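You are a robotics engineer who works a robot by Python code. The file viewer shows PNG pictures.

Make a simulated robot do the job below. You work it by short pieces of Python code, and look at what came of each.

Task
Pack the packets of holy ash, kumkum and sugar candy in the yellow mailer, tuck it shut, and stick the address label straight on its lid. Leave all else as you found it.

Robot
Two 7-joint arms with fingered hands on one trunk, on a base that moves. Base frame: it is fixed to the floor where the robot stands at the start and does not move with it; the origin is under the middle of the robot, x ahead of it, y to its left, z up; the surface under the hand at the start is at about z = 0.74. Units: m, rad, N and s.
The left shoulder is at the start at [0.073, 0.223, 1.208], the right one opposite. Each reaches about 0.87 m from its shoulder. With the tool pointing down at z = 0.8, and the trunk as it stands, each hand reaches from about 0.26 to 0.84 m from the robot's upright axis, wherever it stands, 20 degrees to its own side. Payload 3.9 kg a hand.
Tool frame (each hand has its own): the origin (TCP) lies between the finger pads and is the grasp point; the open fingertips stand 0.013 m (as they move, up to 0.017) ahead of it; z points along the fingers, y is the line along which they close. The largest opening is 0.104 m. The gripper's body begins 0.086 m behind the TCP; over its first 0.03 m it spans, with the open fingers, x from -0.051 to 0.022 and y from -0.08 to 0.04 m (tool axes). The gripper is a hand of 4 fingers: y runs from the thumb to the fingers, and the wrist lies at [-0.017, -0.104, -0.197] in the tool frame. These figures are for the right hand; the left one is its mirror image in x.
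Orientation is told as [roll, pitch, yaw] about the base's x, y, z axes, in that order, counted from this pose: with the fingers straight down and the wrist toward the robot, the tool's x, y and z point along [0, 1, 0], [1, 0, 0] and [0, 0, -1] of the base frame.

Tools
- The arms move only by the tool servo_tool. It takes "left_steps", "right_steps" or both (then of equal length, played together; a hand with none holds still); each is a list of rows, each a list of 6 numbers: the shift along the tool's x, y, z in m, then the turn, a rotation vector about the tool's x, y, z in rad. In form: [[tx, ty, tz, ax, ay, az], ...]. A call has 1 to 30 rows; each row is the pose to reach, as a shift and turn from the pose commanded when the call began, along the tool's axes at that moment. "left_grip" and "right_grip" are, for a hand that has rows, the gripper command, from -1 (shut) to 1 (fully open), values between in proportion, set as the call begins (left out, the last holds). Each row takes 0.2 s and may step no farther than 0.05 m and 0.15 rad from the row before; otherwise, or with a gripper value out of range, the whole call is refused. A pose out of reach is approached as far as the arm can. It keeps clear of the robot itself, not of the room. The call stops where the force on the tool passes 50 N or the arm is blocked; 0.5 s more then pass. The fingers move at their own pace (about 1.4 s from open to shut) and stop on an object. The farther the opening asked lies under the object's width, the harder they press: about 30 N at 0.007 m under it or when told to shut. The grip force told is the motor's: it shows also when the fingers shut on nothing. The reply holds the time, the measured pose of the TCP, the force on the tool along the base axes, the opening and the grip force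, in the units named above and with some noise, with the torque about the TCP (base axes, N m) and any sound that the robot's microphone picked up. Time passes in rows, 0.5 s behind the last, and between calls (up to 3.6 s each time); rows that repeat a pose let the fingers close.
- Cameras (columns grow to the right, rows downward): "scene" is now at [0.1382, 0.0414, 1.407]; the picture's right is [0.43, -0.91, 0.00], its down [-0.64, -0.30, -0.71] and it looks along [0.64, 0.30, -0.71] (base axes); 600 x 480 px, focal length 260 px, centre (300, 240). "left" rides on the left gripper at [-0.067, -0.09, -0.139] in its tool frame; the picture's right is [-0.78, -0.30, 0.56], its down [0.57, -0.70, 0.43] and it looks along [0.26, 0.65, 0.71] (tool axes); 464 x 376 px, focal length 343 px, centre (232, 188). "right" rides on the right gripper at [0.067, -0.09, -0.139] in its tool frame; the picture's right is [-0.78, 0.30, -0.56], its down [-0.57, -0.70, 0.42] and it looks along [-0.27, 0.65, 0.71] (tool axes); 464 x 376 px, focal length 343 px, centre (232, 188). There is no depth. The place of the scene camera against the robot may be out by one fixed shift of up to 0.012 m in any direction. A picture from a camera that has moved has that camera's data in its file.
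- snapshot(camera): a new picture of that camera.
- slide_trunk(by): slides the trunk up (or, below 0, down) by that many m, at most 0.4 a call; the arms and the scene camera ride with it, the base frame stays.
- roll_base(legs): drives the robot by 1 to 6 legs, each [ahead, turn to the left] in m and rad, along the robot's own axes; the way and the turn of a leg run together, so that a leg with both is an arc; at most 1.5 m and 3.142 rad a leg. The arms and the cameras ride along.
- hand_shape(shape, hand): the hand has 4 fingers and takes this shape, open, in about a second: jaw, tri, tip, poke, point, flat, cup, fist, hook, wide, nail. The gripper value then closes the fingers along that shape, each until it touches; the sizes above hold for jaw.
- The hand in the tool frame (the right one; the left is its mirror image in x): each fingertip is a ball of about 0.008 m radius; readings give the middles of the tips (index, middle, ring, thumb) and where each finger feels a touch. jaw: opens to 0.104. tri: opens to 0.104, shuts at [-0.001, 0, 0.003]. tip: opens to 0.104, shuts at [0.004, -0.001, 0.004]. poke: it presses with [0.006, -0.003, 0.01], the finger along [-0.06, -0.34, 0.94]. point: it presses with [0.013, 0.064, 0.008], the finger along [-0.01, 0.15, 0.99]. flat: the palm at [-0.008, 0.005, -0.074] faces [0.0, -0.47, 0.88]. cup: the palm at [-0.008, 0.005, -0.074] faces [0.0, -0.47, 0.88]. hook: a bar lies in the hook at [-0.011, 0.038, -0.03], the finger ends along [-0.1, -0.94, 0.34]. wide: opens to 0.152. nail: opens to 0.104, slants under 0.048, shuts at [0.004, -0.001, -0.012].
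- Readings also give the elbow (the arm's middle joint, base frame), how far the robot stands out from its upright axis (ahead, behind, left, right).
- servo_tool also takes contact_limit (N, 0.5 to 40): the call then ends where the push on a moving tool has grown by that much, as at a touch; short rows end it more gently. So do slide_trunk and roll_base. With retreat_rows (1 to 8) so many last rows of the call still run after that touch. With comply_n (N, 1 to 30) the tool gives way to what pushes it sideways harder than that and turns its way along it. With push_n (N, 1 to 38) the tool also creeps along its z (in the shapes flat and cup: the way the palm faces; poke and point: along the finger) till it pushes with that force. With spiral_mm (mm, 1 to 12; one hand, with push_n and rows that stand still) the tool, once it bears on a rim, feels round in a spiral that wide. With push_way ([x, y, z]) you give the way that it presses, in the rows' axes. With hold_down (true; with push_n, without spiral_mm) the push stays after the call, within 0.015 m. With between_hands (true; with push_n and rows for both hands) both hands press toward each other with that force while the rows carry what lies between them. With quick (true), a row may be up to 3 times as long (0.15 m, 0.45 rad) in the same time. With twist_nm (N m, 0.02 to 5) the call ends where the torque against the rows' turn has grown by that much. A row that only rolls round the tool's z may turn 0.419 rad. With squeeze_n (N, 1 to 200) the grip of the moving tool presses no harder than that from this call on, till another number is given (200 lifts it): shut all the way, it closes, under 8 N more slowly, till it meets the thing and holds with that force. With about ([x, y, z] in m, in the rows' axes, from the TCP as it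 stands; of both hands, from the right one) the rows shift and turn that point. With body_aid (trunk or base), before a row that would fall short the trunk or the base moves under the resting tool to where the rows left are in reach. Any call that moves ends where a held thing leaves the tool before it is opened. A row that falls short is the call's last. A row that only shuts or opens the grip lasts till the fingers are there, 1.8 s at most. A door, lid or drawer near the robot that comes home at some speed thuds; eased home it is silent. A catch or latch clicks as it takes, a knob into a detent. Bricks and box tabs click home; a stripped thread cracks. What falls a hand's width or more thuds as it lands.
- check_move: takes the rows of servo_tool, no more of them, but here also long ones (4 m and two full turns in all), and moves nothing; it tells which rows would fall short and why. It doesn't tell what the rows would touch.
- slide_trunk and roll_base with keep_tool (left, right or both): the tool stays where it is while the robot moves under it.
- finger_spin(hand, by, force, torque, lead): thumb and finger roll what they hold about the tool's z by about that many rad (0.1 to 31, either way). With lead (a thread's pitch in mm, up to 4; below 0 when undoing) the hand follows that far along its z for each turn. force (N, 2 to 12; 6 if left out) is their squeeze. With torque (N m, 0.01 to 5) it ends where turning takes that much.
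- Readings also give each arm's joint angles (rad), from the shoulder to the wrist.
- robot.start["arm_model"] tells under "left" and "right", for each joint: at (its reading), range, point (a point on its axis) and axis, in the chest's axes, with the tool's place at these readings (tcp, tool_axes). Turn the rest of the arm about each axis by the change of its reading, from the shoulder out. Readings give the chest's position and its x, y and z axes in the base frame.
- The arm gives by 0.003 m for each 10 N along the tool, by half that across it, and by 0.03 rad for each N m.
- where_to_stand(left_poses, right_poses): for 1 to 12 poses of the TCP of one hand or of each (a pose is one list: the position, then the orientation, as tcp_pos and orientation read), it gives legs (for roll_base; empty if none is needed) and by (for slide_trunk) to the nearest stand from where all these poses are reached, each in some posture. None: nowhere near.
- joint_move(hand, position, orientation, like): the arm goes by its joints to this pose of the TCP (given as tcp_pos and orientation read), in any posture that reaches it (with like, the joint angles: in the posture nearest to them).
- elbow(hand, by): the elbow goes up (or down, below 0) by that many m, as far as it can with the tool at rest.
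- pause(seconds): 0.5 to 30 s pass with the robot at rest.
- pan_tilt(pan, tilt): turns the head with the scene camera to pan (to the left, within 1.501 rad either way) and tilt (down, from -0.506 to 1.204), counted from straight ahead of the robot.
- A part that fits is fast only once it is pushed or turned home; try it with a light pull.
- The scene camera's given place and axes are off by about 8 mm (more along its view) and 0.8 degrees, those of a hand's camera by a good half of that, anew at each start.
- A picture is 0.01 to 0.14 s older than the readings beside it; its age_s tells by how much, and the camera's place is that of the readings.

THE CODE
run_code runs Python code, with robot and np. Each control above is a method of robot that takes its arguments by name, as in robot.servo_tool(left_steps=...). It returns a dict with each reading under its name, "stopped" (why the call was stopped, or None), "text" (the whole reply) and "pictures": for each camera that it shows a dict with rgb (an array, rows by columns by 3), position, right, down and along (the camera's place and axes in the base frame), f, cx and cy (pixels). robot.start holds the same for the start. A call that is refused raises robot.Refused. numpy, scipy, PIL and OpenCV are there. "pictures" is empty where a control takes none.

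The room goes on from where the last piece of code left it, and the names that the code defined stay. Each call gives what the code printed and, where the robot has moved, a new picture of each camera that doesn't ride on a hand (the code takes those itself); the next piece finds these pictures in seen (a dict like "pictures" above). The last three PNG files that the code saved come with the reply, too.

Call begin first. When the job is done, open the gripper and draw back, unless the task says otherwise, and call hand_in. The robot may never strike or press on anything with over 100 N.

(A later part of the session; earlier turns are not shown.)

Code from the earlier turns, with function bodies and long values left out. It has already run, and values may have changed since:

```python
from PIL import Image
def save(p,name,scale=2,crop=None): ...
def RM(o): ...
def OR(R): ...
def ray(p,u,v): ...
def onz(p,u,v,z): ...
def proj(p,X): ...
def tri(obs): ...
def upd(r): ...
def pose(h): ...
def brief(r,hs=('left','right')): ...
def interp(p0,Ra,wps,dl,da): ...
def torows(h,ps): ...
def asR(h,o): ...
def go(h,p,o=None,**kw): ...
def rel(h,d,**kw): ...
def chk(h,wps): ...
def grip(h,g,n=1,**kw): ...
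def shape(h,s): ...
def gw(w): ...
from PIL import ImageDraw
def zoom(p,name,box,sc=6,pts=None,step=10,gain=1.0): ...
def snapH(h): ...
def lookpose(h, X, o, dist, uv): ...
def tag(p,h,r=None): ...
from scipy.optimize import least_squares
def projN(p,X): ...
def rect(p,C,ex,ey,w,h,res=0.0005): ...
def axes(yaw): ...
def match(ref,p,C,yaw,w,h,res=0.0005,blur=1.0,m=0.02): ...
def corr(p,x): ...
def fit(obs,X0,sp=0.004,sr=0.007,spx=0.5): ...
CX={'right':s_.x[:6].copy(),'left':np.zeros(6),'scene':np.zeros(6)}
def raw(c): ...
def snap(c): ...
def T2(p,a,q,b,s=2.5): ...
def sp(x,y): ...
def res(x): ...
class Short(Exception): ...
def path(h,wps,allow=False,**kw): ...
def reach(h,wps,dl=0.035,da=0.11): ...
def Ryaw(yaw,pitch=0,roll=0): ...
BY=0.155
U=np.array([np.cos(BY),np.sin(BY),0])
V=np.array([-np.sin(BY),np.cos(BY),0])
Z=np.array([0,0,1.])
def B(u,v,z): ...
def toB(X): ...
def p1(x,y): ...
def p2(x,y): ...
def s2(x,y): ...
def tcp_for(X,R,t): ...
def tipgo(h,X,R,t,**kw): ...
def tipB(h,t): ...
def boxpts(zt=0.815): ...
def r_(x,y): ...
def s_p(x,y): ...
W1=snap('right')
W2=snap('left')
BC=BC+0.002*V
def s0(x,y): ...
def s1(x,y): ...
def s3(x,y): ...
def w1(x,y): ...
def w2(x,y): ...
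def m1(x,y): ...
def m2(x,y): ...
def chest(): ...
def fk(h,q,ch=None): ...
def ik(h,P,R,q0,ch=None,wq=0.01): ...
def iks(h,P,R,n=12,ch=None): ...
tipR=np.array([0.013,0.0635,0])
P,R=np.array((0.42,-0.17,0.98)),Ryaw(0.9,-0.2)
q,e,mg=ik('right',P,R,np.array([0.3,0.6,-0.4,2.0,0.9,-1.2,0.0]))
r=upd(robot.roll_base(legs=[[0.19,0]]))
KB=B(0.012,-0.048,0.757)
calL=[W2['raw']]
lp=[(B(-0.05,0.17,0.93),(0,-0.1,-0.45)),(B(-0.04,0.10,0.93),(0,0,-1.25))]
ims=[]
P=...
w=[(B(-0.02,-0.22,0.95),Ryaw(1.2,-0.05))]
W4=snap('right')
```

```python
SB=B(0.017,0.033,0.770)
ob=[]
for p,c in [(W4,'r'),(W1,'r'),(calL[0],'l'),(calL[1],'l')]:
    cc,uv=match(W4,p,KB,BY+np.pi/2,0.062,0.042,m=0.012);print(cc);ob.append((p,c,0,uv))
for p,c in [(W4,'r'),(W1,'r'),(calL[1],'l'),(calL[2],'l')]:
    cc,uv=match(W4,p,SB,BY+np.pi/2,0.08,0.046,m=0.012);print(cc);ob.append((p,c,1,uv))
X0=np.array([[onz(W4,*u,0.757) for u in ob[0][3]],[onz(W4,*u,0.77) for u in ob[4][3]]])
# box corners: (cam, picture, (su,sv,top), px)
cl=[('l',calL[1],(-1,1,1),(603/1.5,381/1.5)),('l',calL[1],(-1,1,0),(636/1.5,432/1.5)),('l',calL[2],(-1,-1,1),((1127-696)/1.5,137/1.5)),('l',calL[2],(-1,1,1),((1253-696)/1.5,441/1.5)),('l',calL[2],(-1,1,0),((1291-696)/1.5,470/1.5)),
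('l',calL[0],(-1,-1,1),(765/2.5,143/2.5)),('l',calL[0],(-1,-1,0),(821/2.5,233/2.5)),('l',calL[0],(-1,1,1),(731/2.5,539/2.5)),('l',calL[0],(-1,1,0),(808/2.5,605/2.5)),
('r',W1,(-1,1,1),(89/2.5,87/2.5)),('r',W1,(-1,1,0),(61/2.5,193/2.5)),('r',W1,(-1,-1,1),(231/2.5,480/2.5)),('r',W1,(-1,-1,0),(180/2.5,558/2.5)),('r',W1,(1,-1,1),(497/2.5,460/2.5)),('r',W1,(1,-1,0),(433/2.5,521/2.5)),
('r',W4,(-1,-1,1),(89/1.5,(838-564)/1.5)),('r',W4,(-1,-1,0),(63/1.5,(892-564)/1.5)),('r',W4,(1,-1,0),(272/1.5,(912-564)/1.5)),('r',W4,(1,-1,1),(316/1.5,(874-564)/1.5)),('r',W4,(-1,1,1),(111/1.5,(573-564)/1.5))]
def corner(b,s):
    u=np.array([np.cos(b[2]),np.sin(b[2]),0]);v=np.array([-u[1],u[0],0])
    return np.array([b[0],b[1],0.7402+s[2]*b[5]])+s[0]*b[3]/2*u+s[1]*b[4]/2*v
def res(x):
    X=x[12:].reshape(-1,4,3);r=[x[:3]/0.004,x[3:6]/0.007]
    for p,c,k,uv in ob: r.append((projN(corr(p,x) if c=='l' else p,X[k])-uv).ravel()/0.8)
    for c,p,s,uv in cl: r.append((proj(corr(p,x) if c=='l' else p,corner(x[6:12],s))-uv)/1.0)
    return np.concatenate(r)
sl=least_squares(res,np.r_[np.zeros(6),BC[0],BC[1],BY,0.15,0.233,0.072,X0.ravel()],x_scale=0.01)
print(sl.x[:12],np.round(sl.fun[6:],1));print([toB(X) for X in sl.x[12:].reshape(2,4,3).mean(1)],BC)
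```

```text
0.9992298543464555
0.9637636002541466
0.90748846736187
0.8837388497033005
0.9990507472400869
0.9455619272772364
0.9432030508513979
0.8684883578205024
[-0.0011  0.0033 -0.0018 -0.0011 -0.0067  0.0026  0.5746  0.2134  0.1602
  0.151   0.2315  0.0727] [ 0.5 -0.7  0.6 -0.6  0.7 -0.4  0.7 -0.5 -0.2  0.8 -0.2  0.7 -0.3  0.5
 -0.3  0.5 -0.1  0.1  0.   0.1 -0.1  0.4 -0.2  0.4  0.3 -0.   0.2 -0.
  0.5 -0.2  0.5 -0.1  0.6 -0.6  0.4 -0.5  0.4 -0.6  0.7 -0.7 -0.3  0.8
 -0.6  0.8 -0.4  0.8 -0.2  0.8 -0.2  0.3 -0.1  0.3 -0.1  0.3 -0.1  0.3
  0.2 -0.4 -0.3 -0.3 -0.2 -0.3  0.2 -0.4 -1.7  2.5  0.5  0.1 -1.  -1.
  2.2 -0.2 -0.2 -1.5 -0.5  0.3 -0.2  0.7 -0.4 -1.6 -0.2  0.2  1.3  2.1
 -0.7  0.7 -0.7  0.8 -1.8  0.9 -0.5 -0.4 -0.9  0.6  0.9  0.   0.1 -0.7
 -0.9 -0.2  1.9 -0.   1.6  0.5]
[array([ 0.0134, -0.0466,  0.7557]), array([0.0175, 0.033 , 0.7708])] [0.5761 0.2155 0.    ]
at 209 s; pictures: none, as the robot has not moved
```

```python
CX['left']=sl.x[:6].copy()
def setbox(x,y,yaw):
    global BC,BY,U,V
    BC=np.array([x,y,0]);BY=yaw;U=np.array([np.cos(BY),np.sin(BY),0]);V=np.array([-np.sin(BY),np.cos(BY),0])
setbox(0.5746,0.2134,0.160)
HU,HZ,LL,WV,WW,FL=0.073,0.8145,0.146,0.1045,0.061,0.062
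def lidpt(a,s,v,n=0):
    # a: lid angle from shut; s along lid; n toward the inside
    a=np.radians(a); return B(HU-s*np.cos(a)-n*np.sin(a),v,HZ+s*np.sin(a)-n*np.cos(a))
def wingpt(a,b,side,s,w,off=0):
    b=np.radians(b); return lidpt(a,s,side*(WV+w*np.cos(b)+off*np.sin(b)),w*np.sin(b)-off*np.cos(b))
def flappt(a,c,v,w,off=0):
    c=np.radians(c); return lidpt(a,LL+w*np.cos(c)+off*np.sin(c),v,w*np.sin(c)-off*np.cos(c))
WP=[(0.004,0),(0.02,0.027),(0.042,0.048),(0.068,0.061),(0.117,0.061),(0.139,0.002)]
def model(a,bR,bL,c):
    L=[[B(u,v,z) for u,v in[(-.0755,-.116),(.0755,-.116),(.0755,.116),(-.0755,.116),(-.0755,-.116)]] for z in(0.74,0.813)]
    L.append([lidpt(a,s,v) for s,v in[(0,-WV),(LL,-WV),(LL,WV),(0,WV)]])
    for sd,b in((-1,bR),(1,bL)): L.append([wingpt(a,b,sd,s,w) for s,w in WP])
    L.append([flappt(a,c,v,w) for v,w in[(-.1,0),(-.098,FL-.015),(-.083,FL),(.083,FL),(.098,FL-.015),(.1,0)]])
    return L
def view(p,box=None,sc=2,m=None,gain=1.0,pts=None):
    box=box or (0,0,p['rgb'].shape[1],p['rgb'].shape[0])
    a=p['rgb'] if gain==1 else np.clip(255*(p['rgb']/255.)**(1/gain),0,255).astype(np.uint8)
    im=Image.fromarray(a).crop(box); im=im.resize((int(im.width*sc),int(im.height*sc)),Image.BICUBIC);d=ImageDraw.Draw(im)
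    f=lambda X:tuple((proj(p,X)-box[:2])*sc)
    if m is not None:
        for l in model(*m):
            if all((X-p['position'])@p['along']>0.02 for X in l): d.line([f(X) for X in l],fill=(0,255,255))
    for X in (pts or []):
        x,y=f(X);d.ellipse([x-3,y-3,x+3,y+3],outline=(255,0,255))
    return im
SBOX=(220,185,410,345)
def look(m=None,gain=1.2):
    global cS,cL,cR
    cS,cL,cR=snap('scene'),snap('left'),snap('right')
    view(cS,SBOX,6,m,gain).save('s.png');view(cL,None,2.5,m,gain).save('l.png');view(cR,None,2.5,m,gain).save('r.png')
go('left',B(-0.10,0.14,0.98),(0,-0.15,-0.7))
RA=Ryaw(BY+1.45,-0.35)
tipR=np.array([0.013,0.0645,-0.001])
def Rw(b,side=-1): return Ryaw(BY-side*(1.45-0.45*min(max(b,0),130)/130),-0.35)
arc=lambda b,side=-1,a=88,s=0.085,w=0.046:wingpt(a,b,side,s,w,0.0105)
w0=[(tcp_for(B(0.04,-0.21,0.93),RA,tipR),RA),(tcp_for(B(0.10,-0.20,0.91),RA,tipR),RA),(tcp_for(arc(-15),RA,tipR),RA)]
w1_=[(tcp_for(arc(b),Rw(b),tipR),Rw(b)) for b in range(0,140,15)]
if reach('right',w0+w1_):
    path('right',w0,dl=0.02)
    path('right',w1_[:4],dl=0.006,hold=2)
    look((88,45,0,5))
```

```text
left p [0.4723 0.3281 0.9662] o [ 0.009 -0.113 -0.856] F [-0.5, 0.1, 0.4] w 0.0961 ff 0.0
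  t 210.8 stopped None ["left hand out of reach, approached as far as the arm can: row 5 (row 5: the arm would meet the robot's body; short by 0.01 m and 0.07 rad)", "left joints allow a turn about the tool's z of: [3.665, 0.0]"]
Traceback (most recent call last):
  File "code49", line 38, in <module>
    go('left',B(-0.10,0.14,0.98),(0,-0.15,-0.7))
    ~~^^^^^^^^^^^^^^^^^^^^^^^^^^^^^^^^^^^^^^^^^^
  File "code3", line 41, in go
    def go(h,p,o=None,**kw): return path(h,[(p,o)],**kw)
                                    ~~~~^^^^^^^^^^^^^^^^
  File "code13", line 10, in path
    if not allow and ('out of reach' in r['text'] or (r['stopped'] and 'contact_limit' not in kw)): raise Short(r['stopped'] or 'out of reach')
                                                                                                    ^^^^^^^^^^^^^^^^^^^^^^^^^^^^^^^^^^^^^^^^^^^
Short: out of reach
at 211 s; pictures: scene
```

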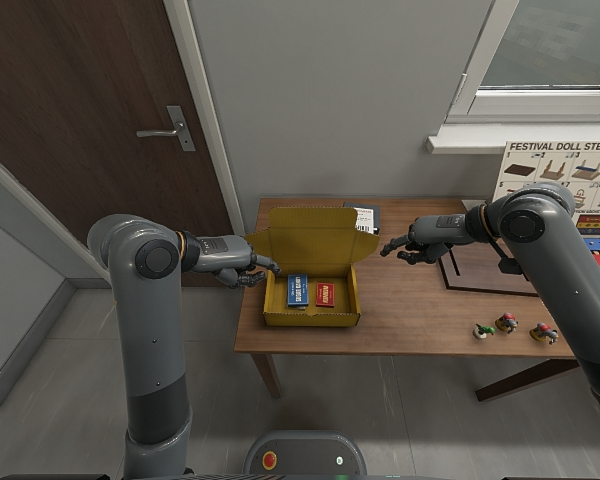

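```python
RA=Ryaw(BY+1.45,-0.35)
tipR=np.array([0.013,0.0645,-0.001])
def Rw(b,side=-1): return Ryaw(BY-side*(1.45-0.45*min(max(b,0),130)/130),-0.35)
arc=lambda b,side=-1,a=88,s=0.085,w=0.046:wingpt(a,b,side,s,w,0.0105)
w0=[(tcp_for(B(0.04,-0.21,0.93),RA,tipR),RA),(tcp_for(B(0.10,-0.20,0.91),RA,tipR),RA),(tcp_for(arc(-15),RA,tipR),RA)]
w1_=[(tcp_for(arc(b),Rw(b),tipR),Rw(b)) for b in range(0,140,15)]
if reach('right',w0+w1_):
    path('right',w0,dl=0.02)
    path('right',w1_[:4],dl=0.006,hold=2)
    look((88,45,0,5))
```

```text
right every row is in reach
right p [0.705  0.0231 0.8793] o [ 0.    -0.35   1.608] F [0.3, -0.2, -0.1] w 0.0961 ff 0.1
  t 213.6 stopped None ["right joints allow a turn about the tool's z of: [3.142, -2.094]"]
right p [0.6475 0.0159 0.8745] o [ 0.003 -0.348  1.458] F [-0.4, -0.3, 0.3] w 0.0961 ff 0.0
  t 216.5 stopped None ["right joints allow a turn about the tool's z of: [2.793, -2.443]", 'right_touch: [[0.0226, 0.0514, -0.0407], -, -, -]']
at 217 s; pictures: scene, s.png, l.png, r.png
```

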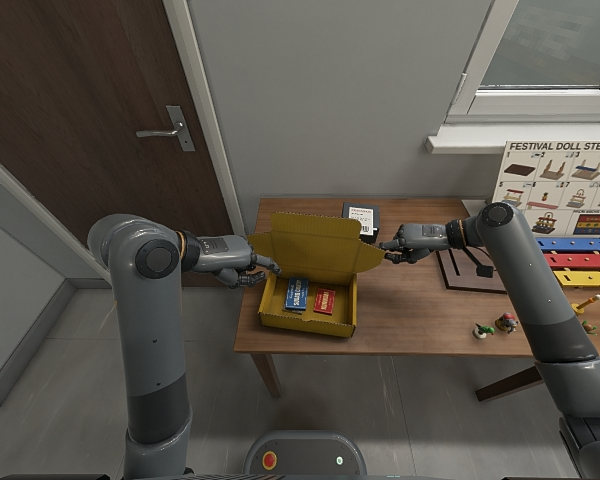

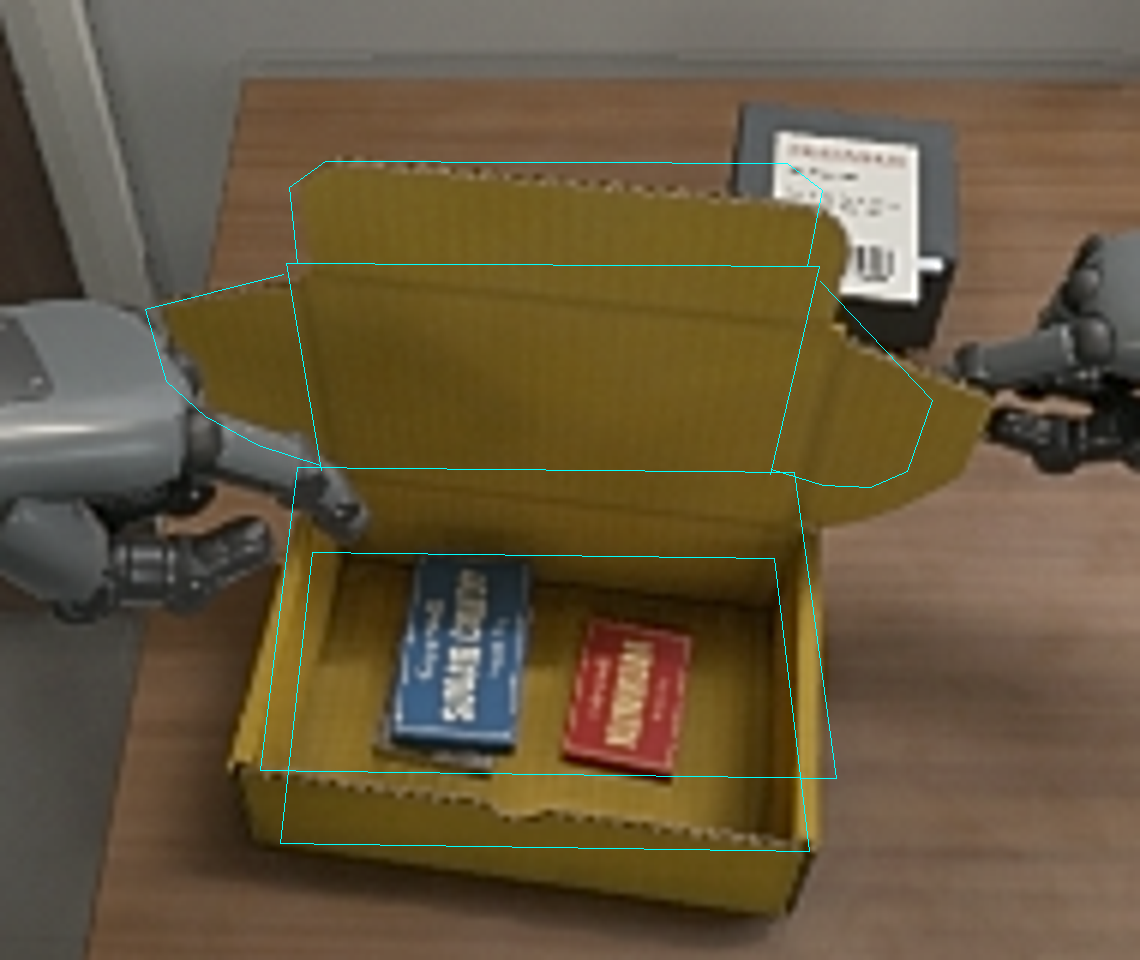

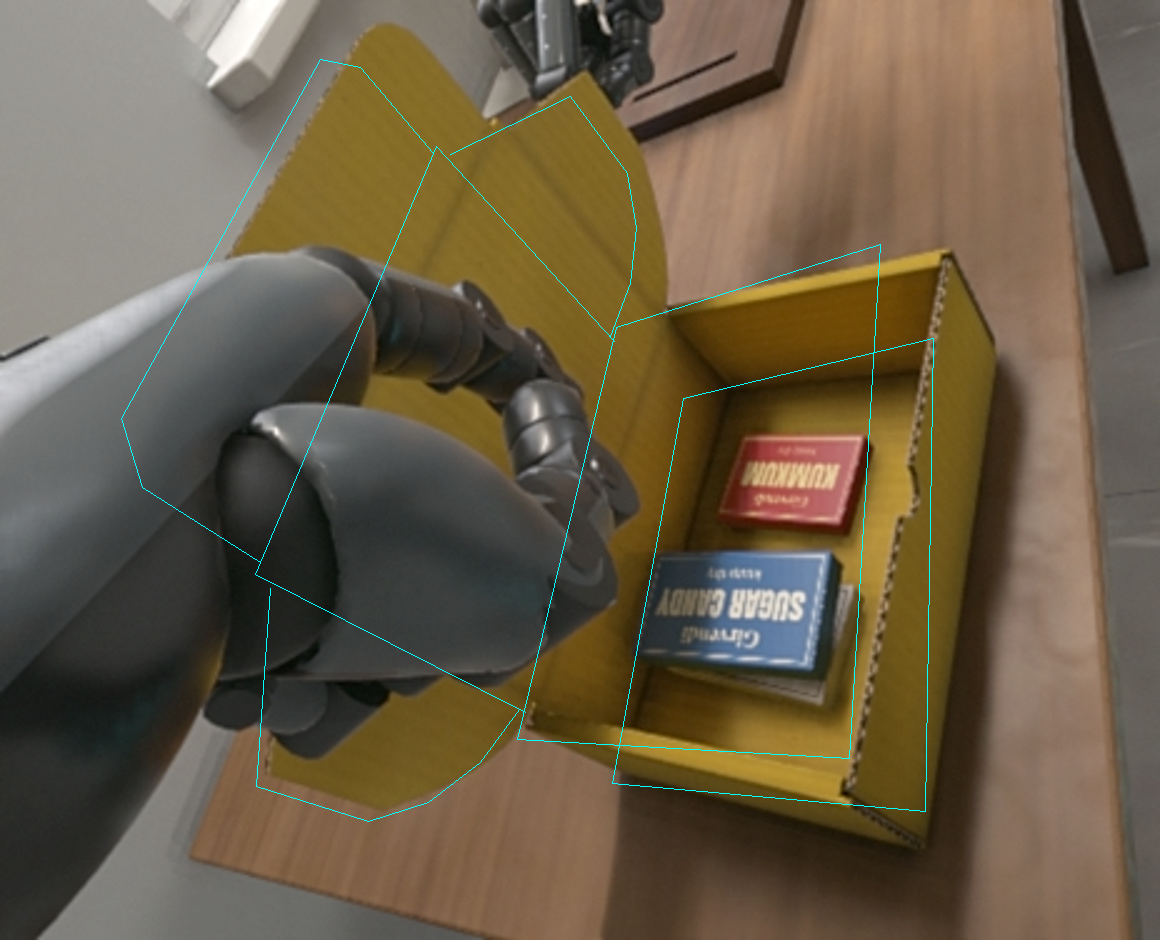

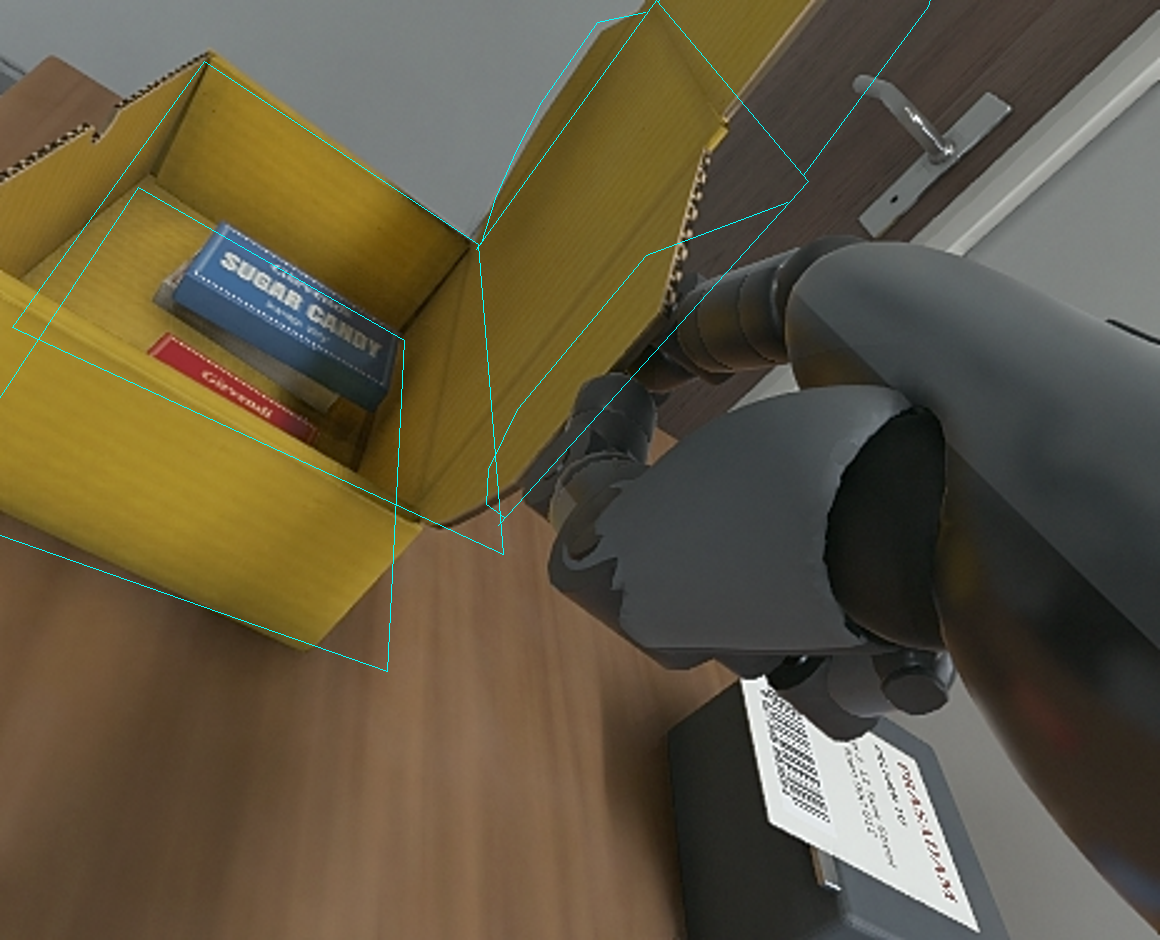

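```python
rel('right',0.012*U-0.01*V,dl=0.008)
rel('right',0.01*U-0.05*V+0.02*Z,dl=0.02)
shape('left','jaw')
def fitbox(cl):
    def res(x):
        return np.concatenate([(proj(p,corner([x[0],x[1],x[2],0.151,0.2315,0.0727],s))-np.array(uv)) for p,s,uv in cl])
    s=least_squares(res,[BC[0],BC[1],BY],x_scale=0.01);print(s.x,np.round(s.fun,1));return s.x
def sS(x,y): return (SBOX[0]+x/6,SBOX[1]+y/6)
def sH(x,y): return (x/2.5,y/2.5)
x=fitbox([(cS,(-1,1,1),sS(227,766)),(cS,(-1,-1,1),sS(817,847)),(cS,(-1,-1,0),sS(792,913)),(cS,(-1,1,0),sS(251,842)),(cL,(-1,-1,1),sH(948,249)),(cL,(-1,-1,0),sH(998,345)),(cL,(-1,1,1),sH(848,802)),(cL,(-1,1,0),sH(925,848)),(cR,(1,-1,1),sH(424,527)),(cR,(1,-1,0),sH(306,651)),(cR,(-1,1,1),sH(209,51))])
B0=(0.5746,0.2134,0.160)
setbox(*x)
look((86,10,0,5))
```

```text
right p [0.6615 0.0103 0.8734] o [ 0.003 -0.348  1.46 ] F [0.4, 0.1, -0.2] w 0.0961 ff 0.0
  t 217.3 stopped None ["right joints allow a turn about the tool's z of: [2.967, -2.443]"]
right p [ 0.6795 -0.0389  0.8941] o [-0.001 -0.349  1.458] F [0.9, 0.1, 0.7] w 0.0961 ff 0.0
  t 218.2 stopped None ["right joints allow a turn about the tool's z of: [2.793, -2.269]"]
left jaw [[-0.0122, 0.0592, 0.0025], [0.0115, 0.0563, 0.0045], [0.0338, 0.0494, 0.0013], [-0.0027, -0.0545, 0.0027]] 0.0984
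[0.5582 0.2153 0.0309] [ 0.3  0.8 -1.8  0.7 -1.7  1.3  0.   0.3  0.1  0.  -0.1  1.2  0.2 -1.
  0.3 -0.1 -0.4 -0.1  1.   0.8 -0.   0.8]
at 219 s; pictures: scene, s.png, l.png, r.png
```

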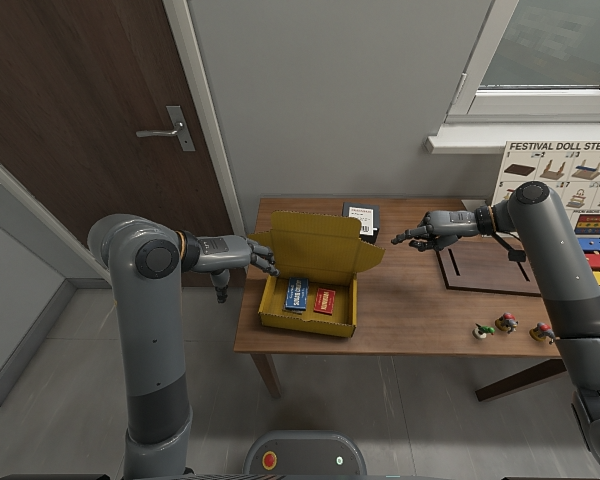

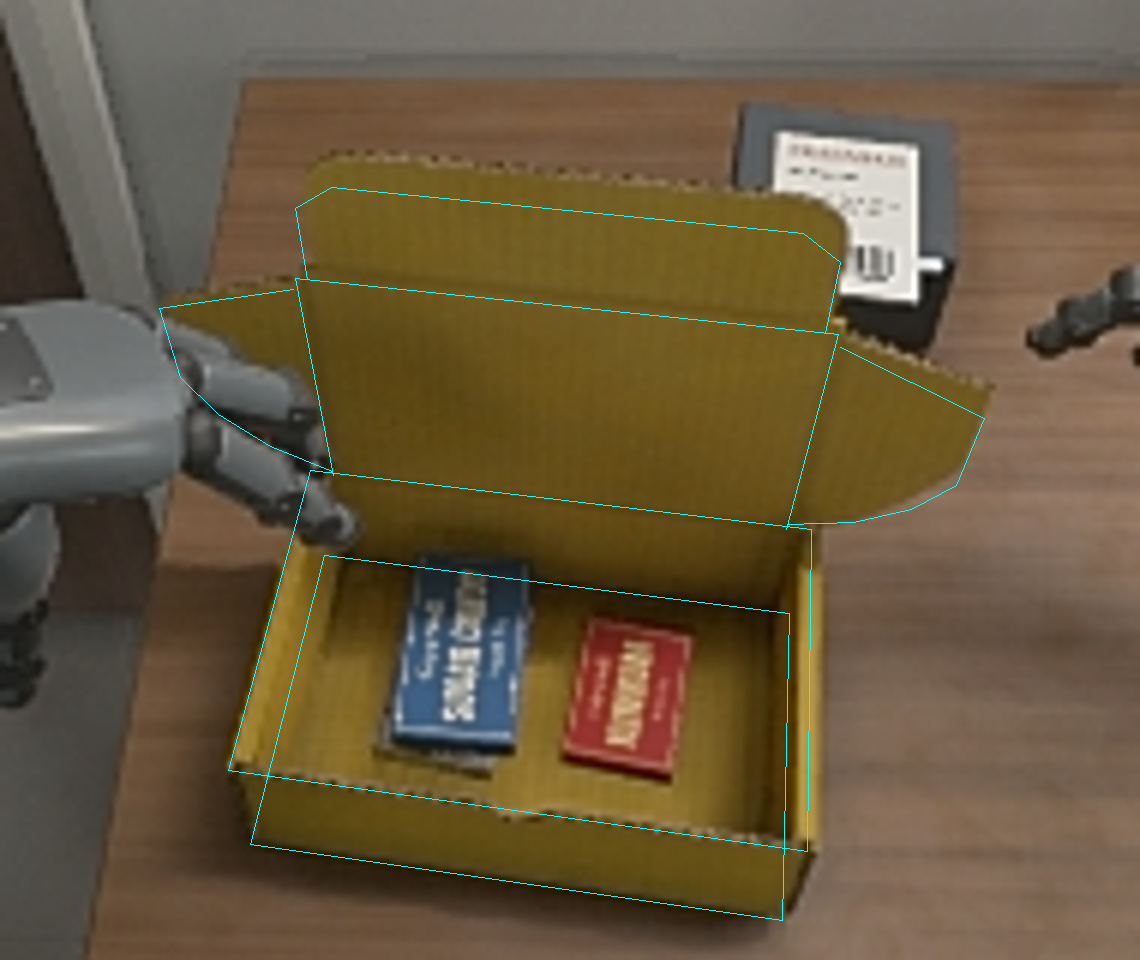

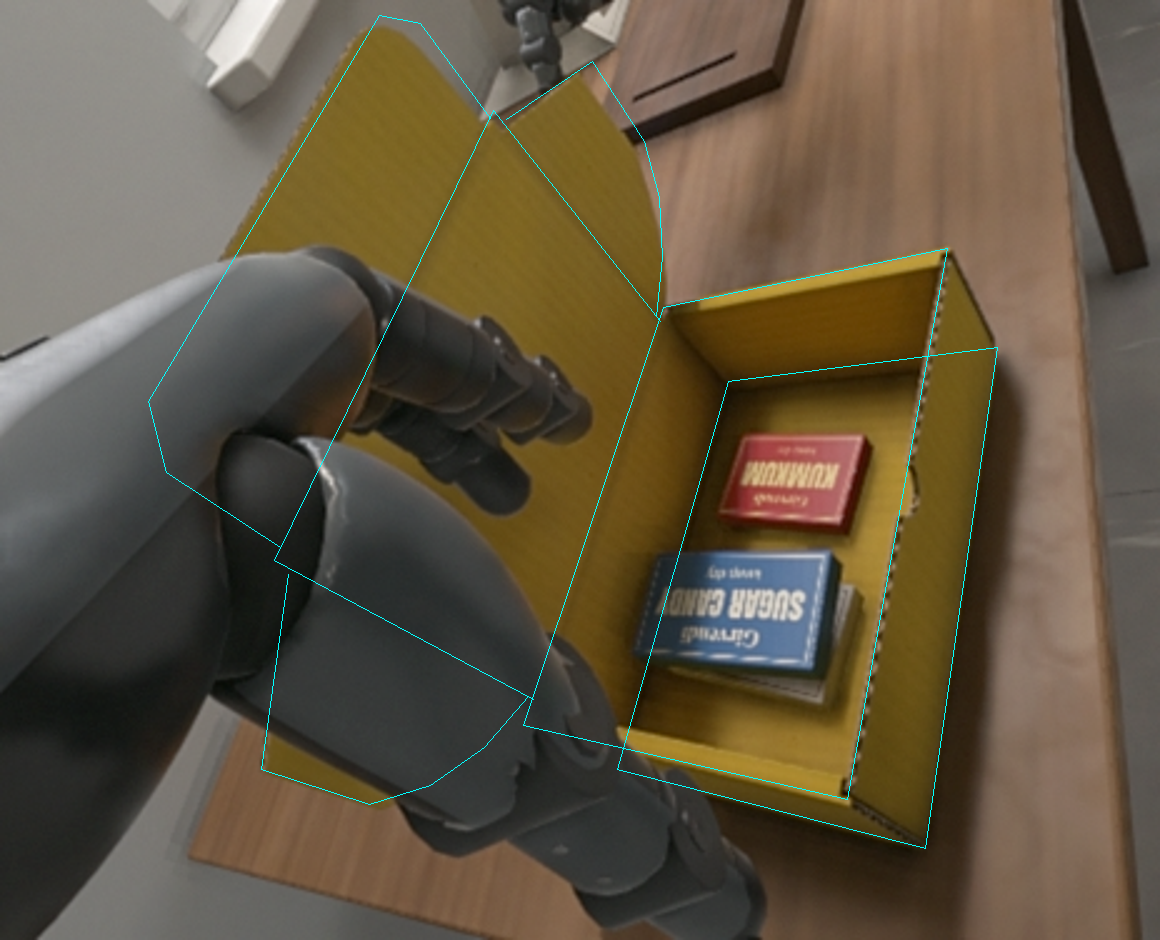

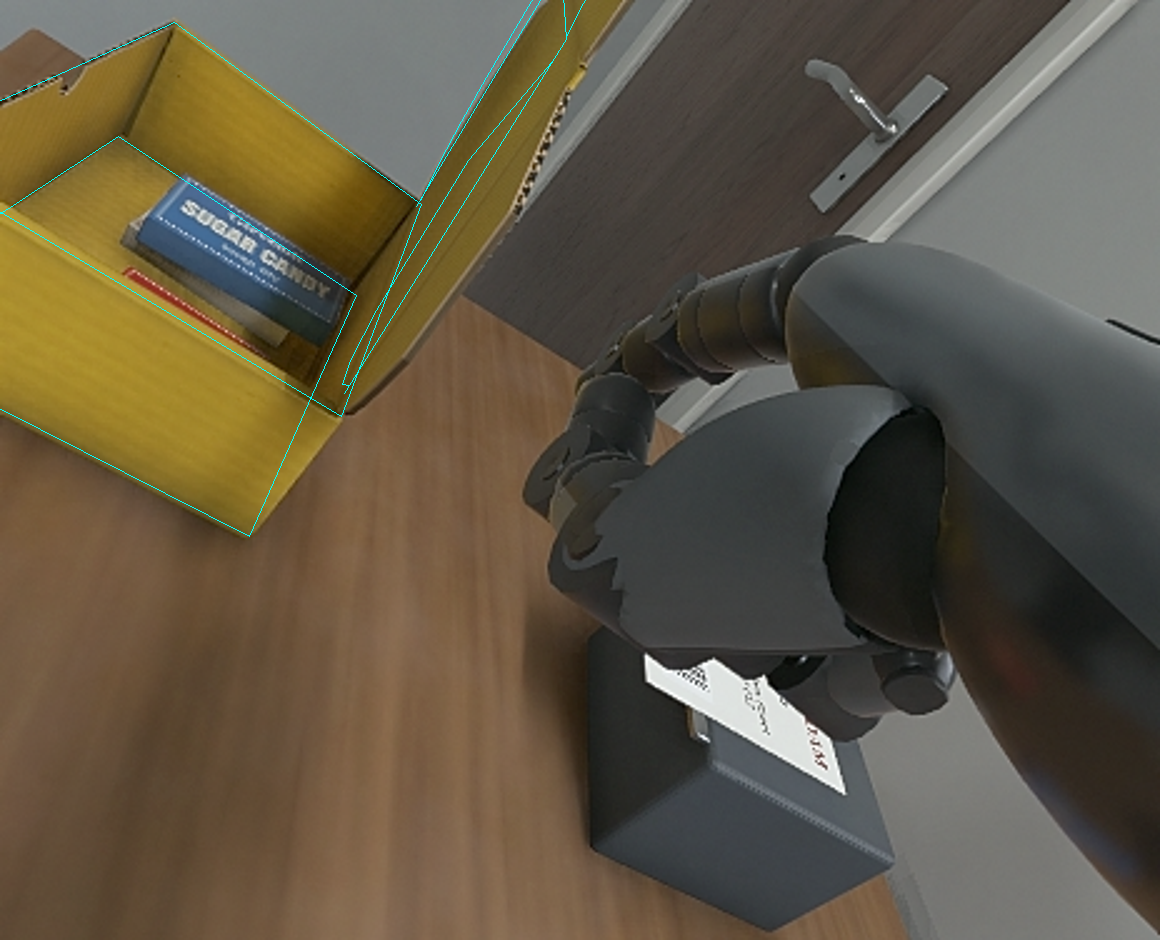

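```python
RH=Ryaw(BY-np.pi/2,0)
w=[(B(-0.04,0.125,0.90),Ryaw(BY-1.3,0)),(B(-0.035,0.1125,0.85),RH)]
if reach('left',w+[(B(-0.035,0.1125,0.797),RH)]):
    path('left',w,grip=gw(0.04),hold=2)
    go('left',B(-0.035,0.1125,0.797),RH,dl=0.008,contact_limit=2.5)
    grip('left',-1,5,squeeze_n=12)
    look((88,0,0,0))
```

```text
left every row is in reach
left p [0.5203 0.3267 0.8495] o [-0.005  0.004 -1.537] F [-0.6, -0.5, -0.3] w 0.039 ff 0.1
  t 221.1 stopped None ["left joints allow a turn about the tool's z of: [2.793, -1.92]"]
left p [0.5188 0.3252 0.7971] o [ 0.003 -0.004 -1.546] F [0.0, 0.4, -0.3] w 0.039 ff 0.0
  t 223.7 stopped None ["left joints allow a turn about the tool's z of: [2.793, -1.571]"]
left p [0.5192 0.3267 0.7961] o [ 0.003 -0.002 -1.543] F [-0.4, 0.0, -0.7] w 0.0051 ff 12.5
  t 226.3 stopped None ["left joints allow a turn about the tool's z of: [2.793, -1.571]", 'left_touch: [[-0.0065, 0.0029, 0.0042], [0.0109, 0.0036, 0.0049], [0.0299, 0.0032, 0.001], [-0.0002, -0.0077, 0.003]]']
at 226 s; pictures: scene, s.png, l.png, r.png
```

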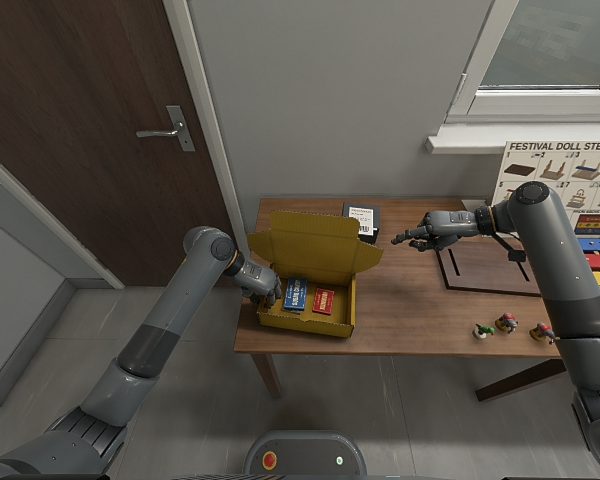

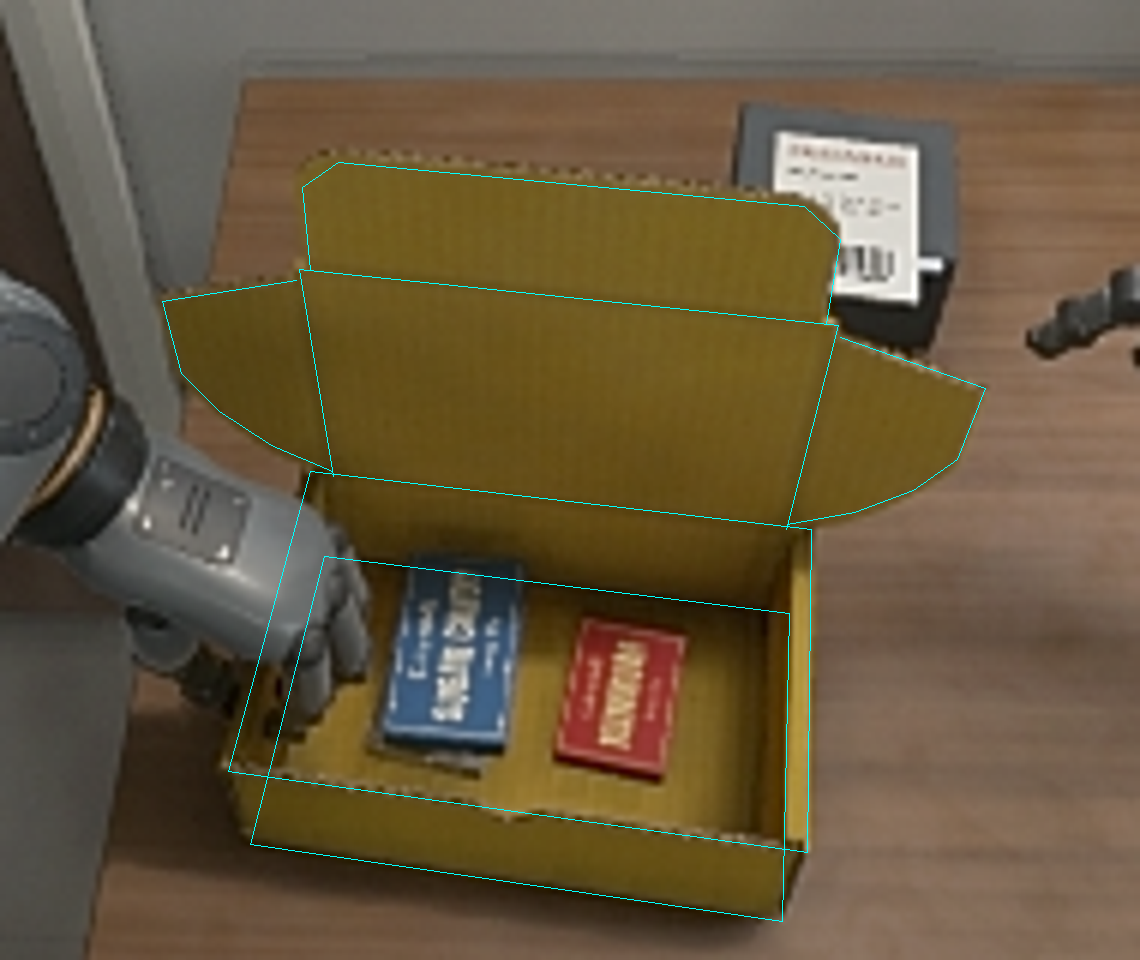

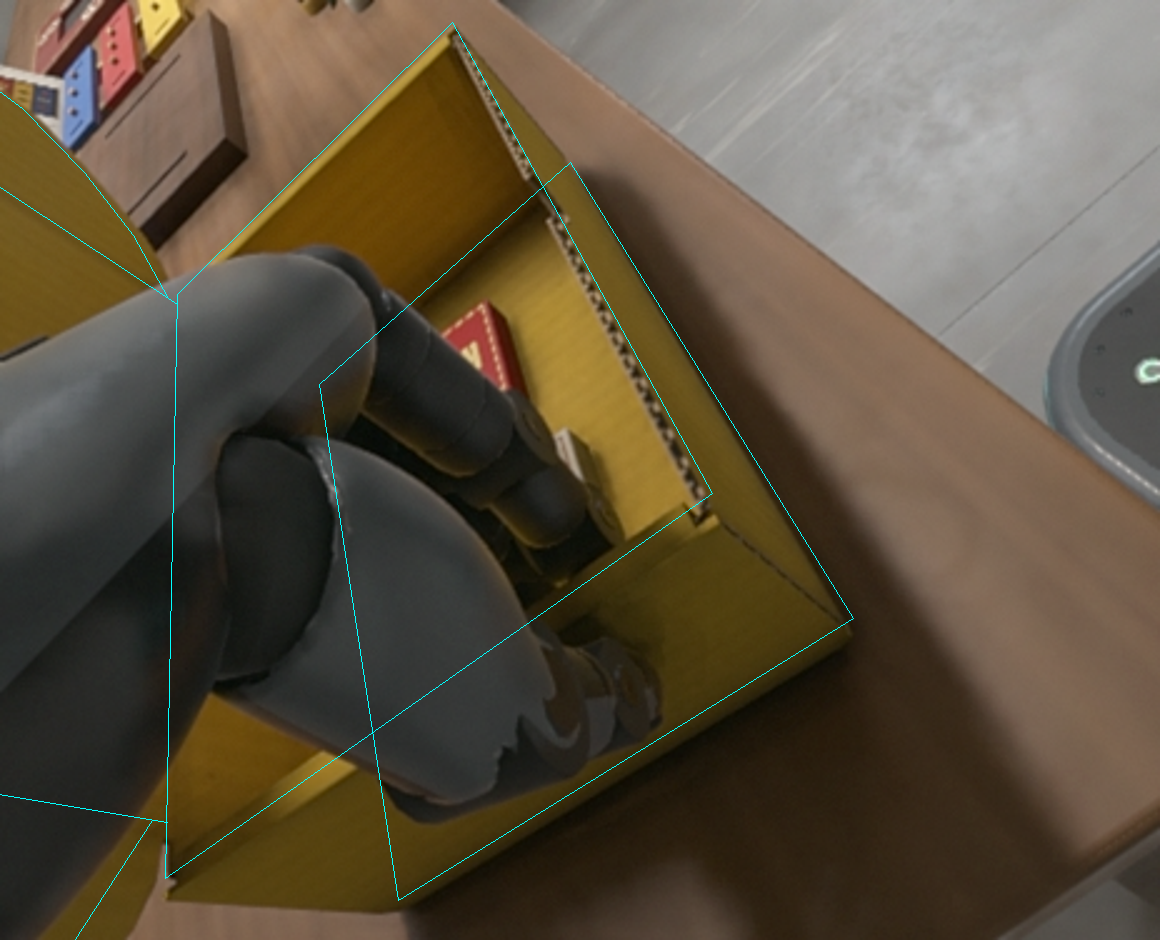

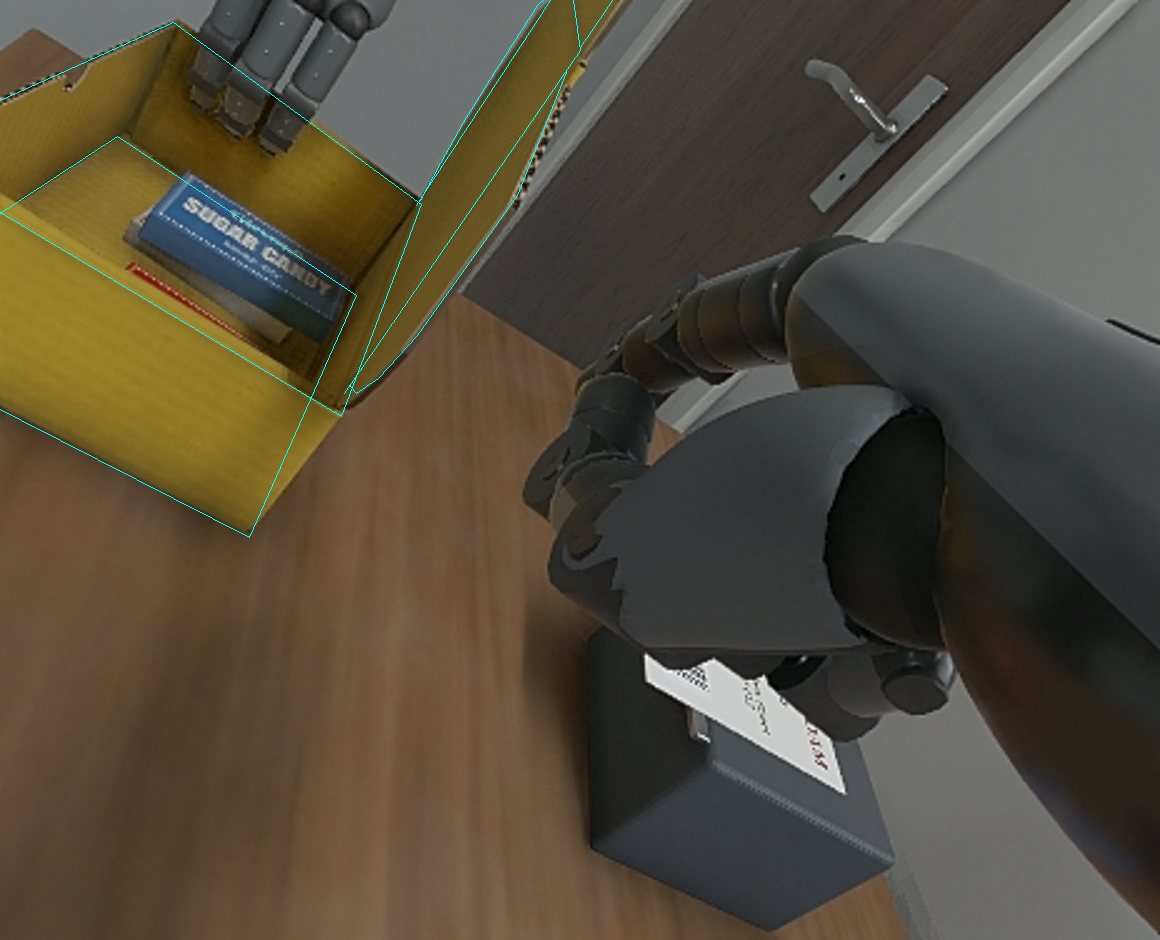

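```python
setbox(*B0)
go('left',B(-0.035,0.1095,0.7965),Ryaw(BY-np.pi/2,0),dl=0.004,da=0.02,hold=1)
w0=[(tcp_for(B(0.10,-0.20,0.905),RA,tipR),RA),(tcp_for(arc(-15),RA,tipR),RA)]
w1_=[(tcp_for(arc(b,s=0.078),Rw(b),tipR),Rw(b)) for b in range(0,140,15)]
if reach('right',w0+w1_):
    path('right',w0,dl=0.02)
    r=path('right',w1_[:5],dl=0.006,hold=3);brief(r,('left',))
    look((88,60,0,0))
```

```text
left p [0.5234 0.3152 0.7964] o [-0.002 -0.002 -1.407] F [-0.4, 0.1, -0.2] w 0.0052 ff 11.6
  t 228.1 stopped None ["left joints allow a turn about the tool's z of: [2.967, -1.396]", 'left_touch: [[-0.0073, 0.0034, 0.0036], [0.0106, 0.0034, 0.0038], [0.0298, 0.0024, 0.0007], [-0.0004, -0.008, 0.0035]]']
right every row is in reach
right p [0.7055 0.0243 0.8776] o [-0.003 -0.352  1.605] F [-0.2, 0.3, 0.2] w 0.0961 ff 0.1
  t 229.7 stopped None ["right joints allow a turn about the tool's z of: [3.142, -2.094]", 'left_touch: [[-0.0064, 0.0029, 0.0036], [0.0109, 0.0029, 0.0036], [0.0297, 0.003, 0.0013], [0.0001, -0.0074, 0.0034]]']
right p [0.6338 0.0199 0.8694] o [ 0.003 -0.353  1.396] F [2.3, -4.9, 1.6] w 0.0961 ff 0.0
  t 233.4 stopped None ["right joints allow a turn about the tool's z of: [2.443, -2.618]", 'left_touch: [[-0.007, 0.0011, 0.003], [0.012, 0.0037, 0.0044], [0.0313, 0.0051, -0.0001], [0.0001, -0.0086, 0.0038]]', 'right_touch: [[0.0186, 0.062, 0.0], -, -, [0.0202, 0.0365, -0.0189]]']
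left p [0.5223 0.3181 0.7971] o [-0.004  0.001 -1.408] F [-2.1, 5.0, -0.4] w 0.004 ff 11.7
  t 233.4 stopped None ["right joints allow a turn about the tool's z of: [2.443, -2.618]", 'left_touch: [[-0.007, 0.0011, 0.003], [0.012, 0.0037, 0.0044], [0.0313, 0.0051, -0.0001], [0.0001, -0.0086, 0.0038]]', 'right_touch: [[0.0186, 0.062, 0.0], -, -, [0.0202, 0.0365, -0.0189]]']
at 233 s; pictures: scene, s.png, l.png, r.png
```

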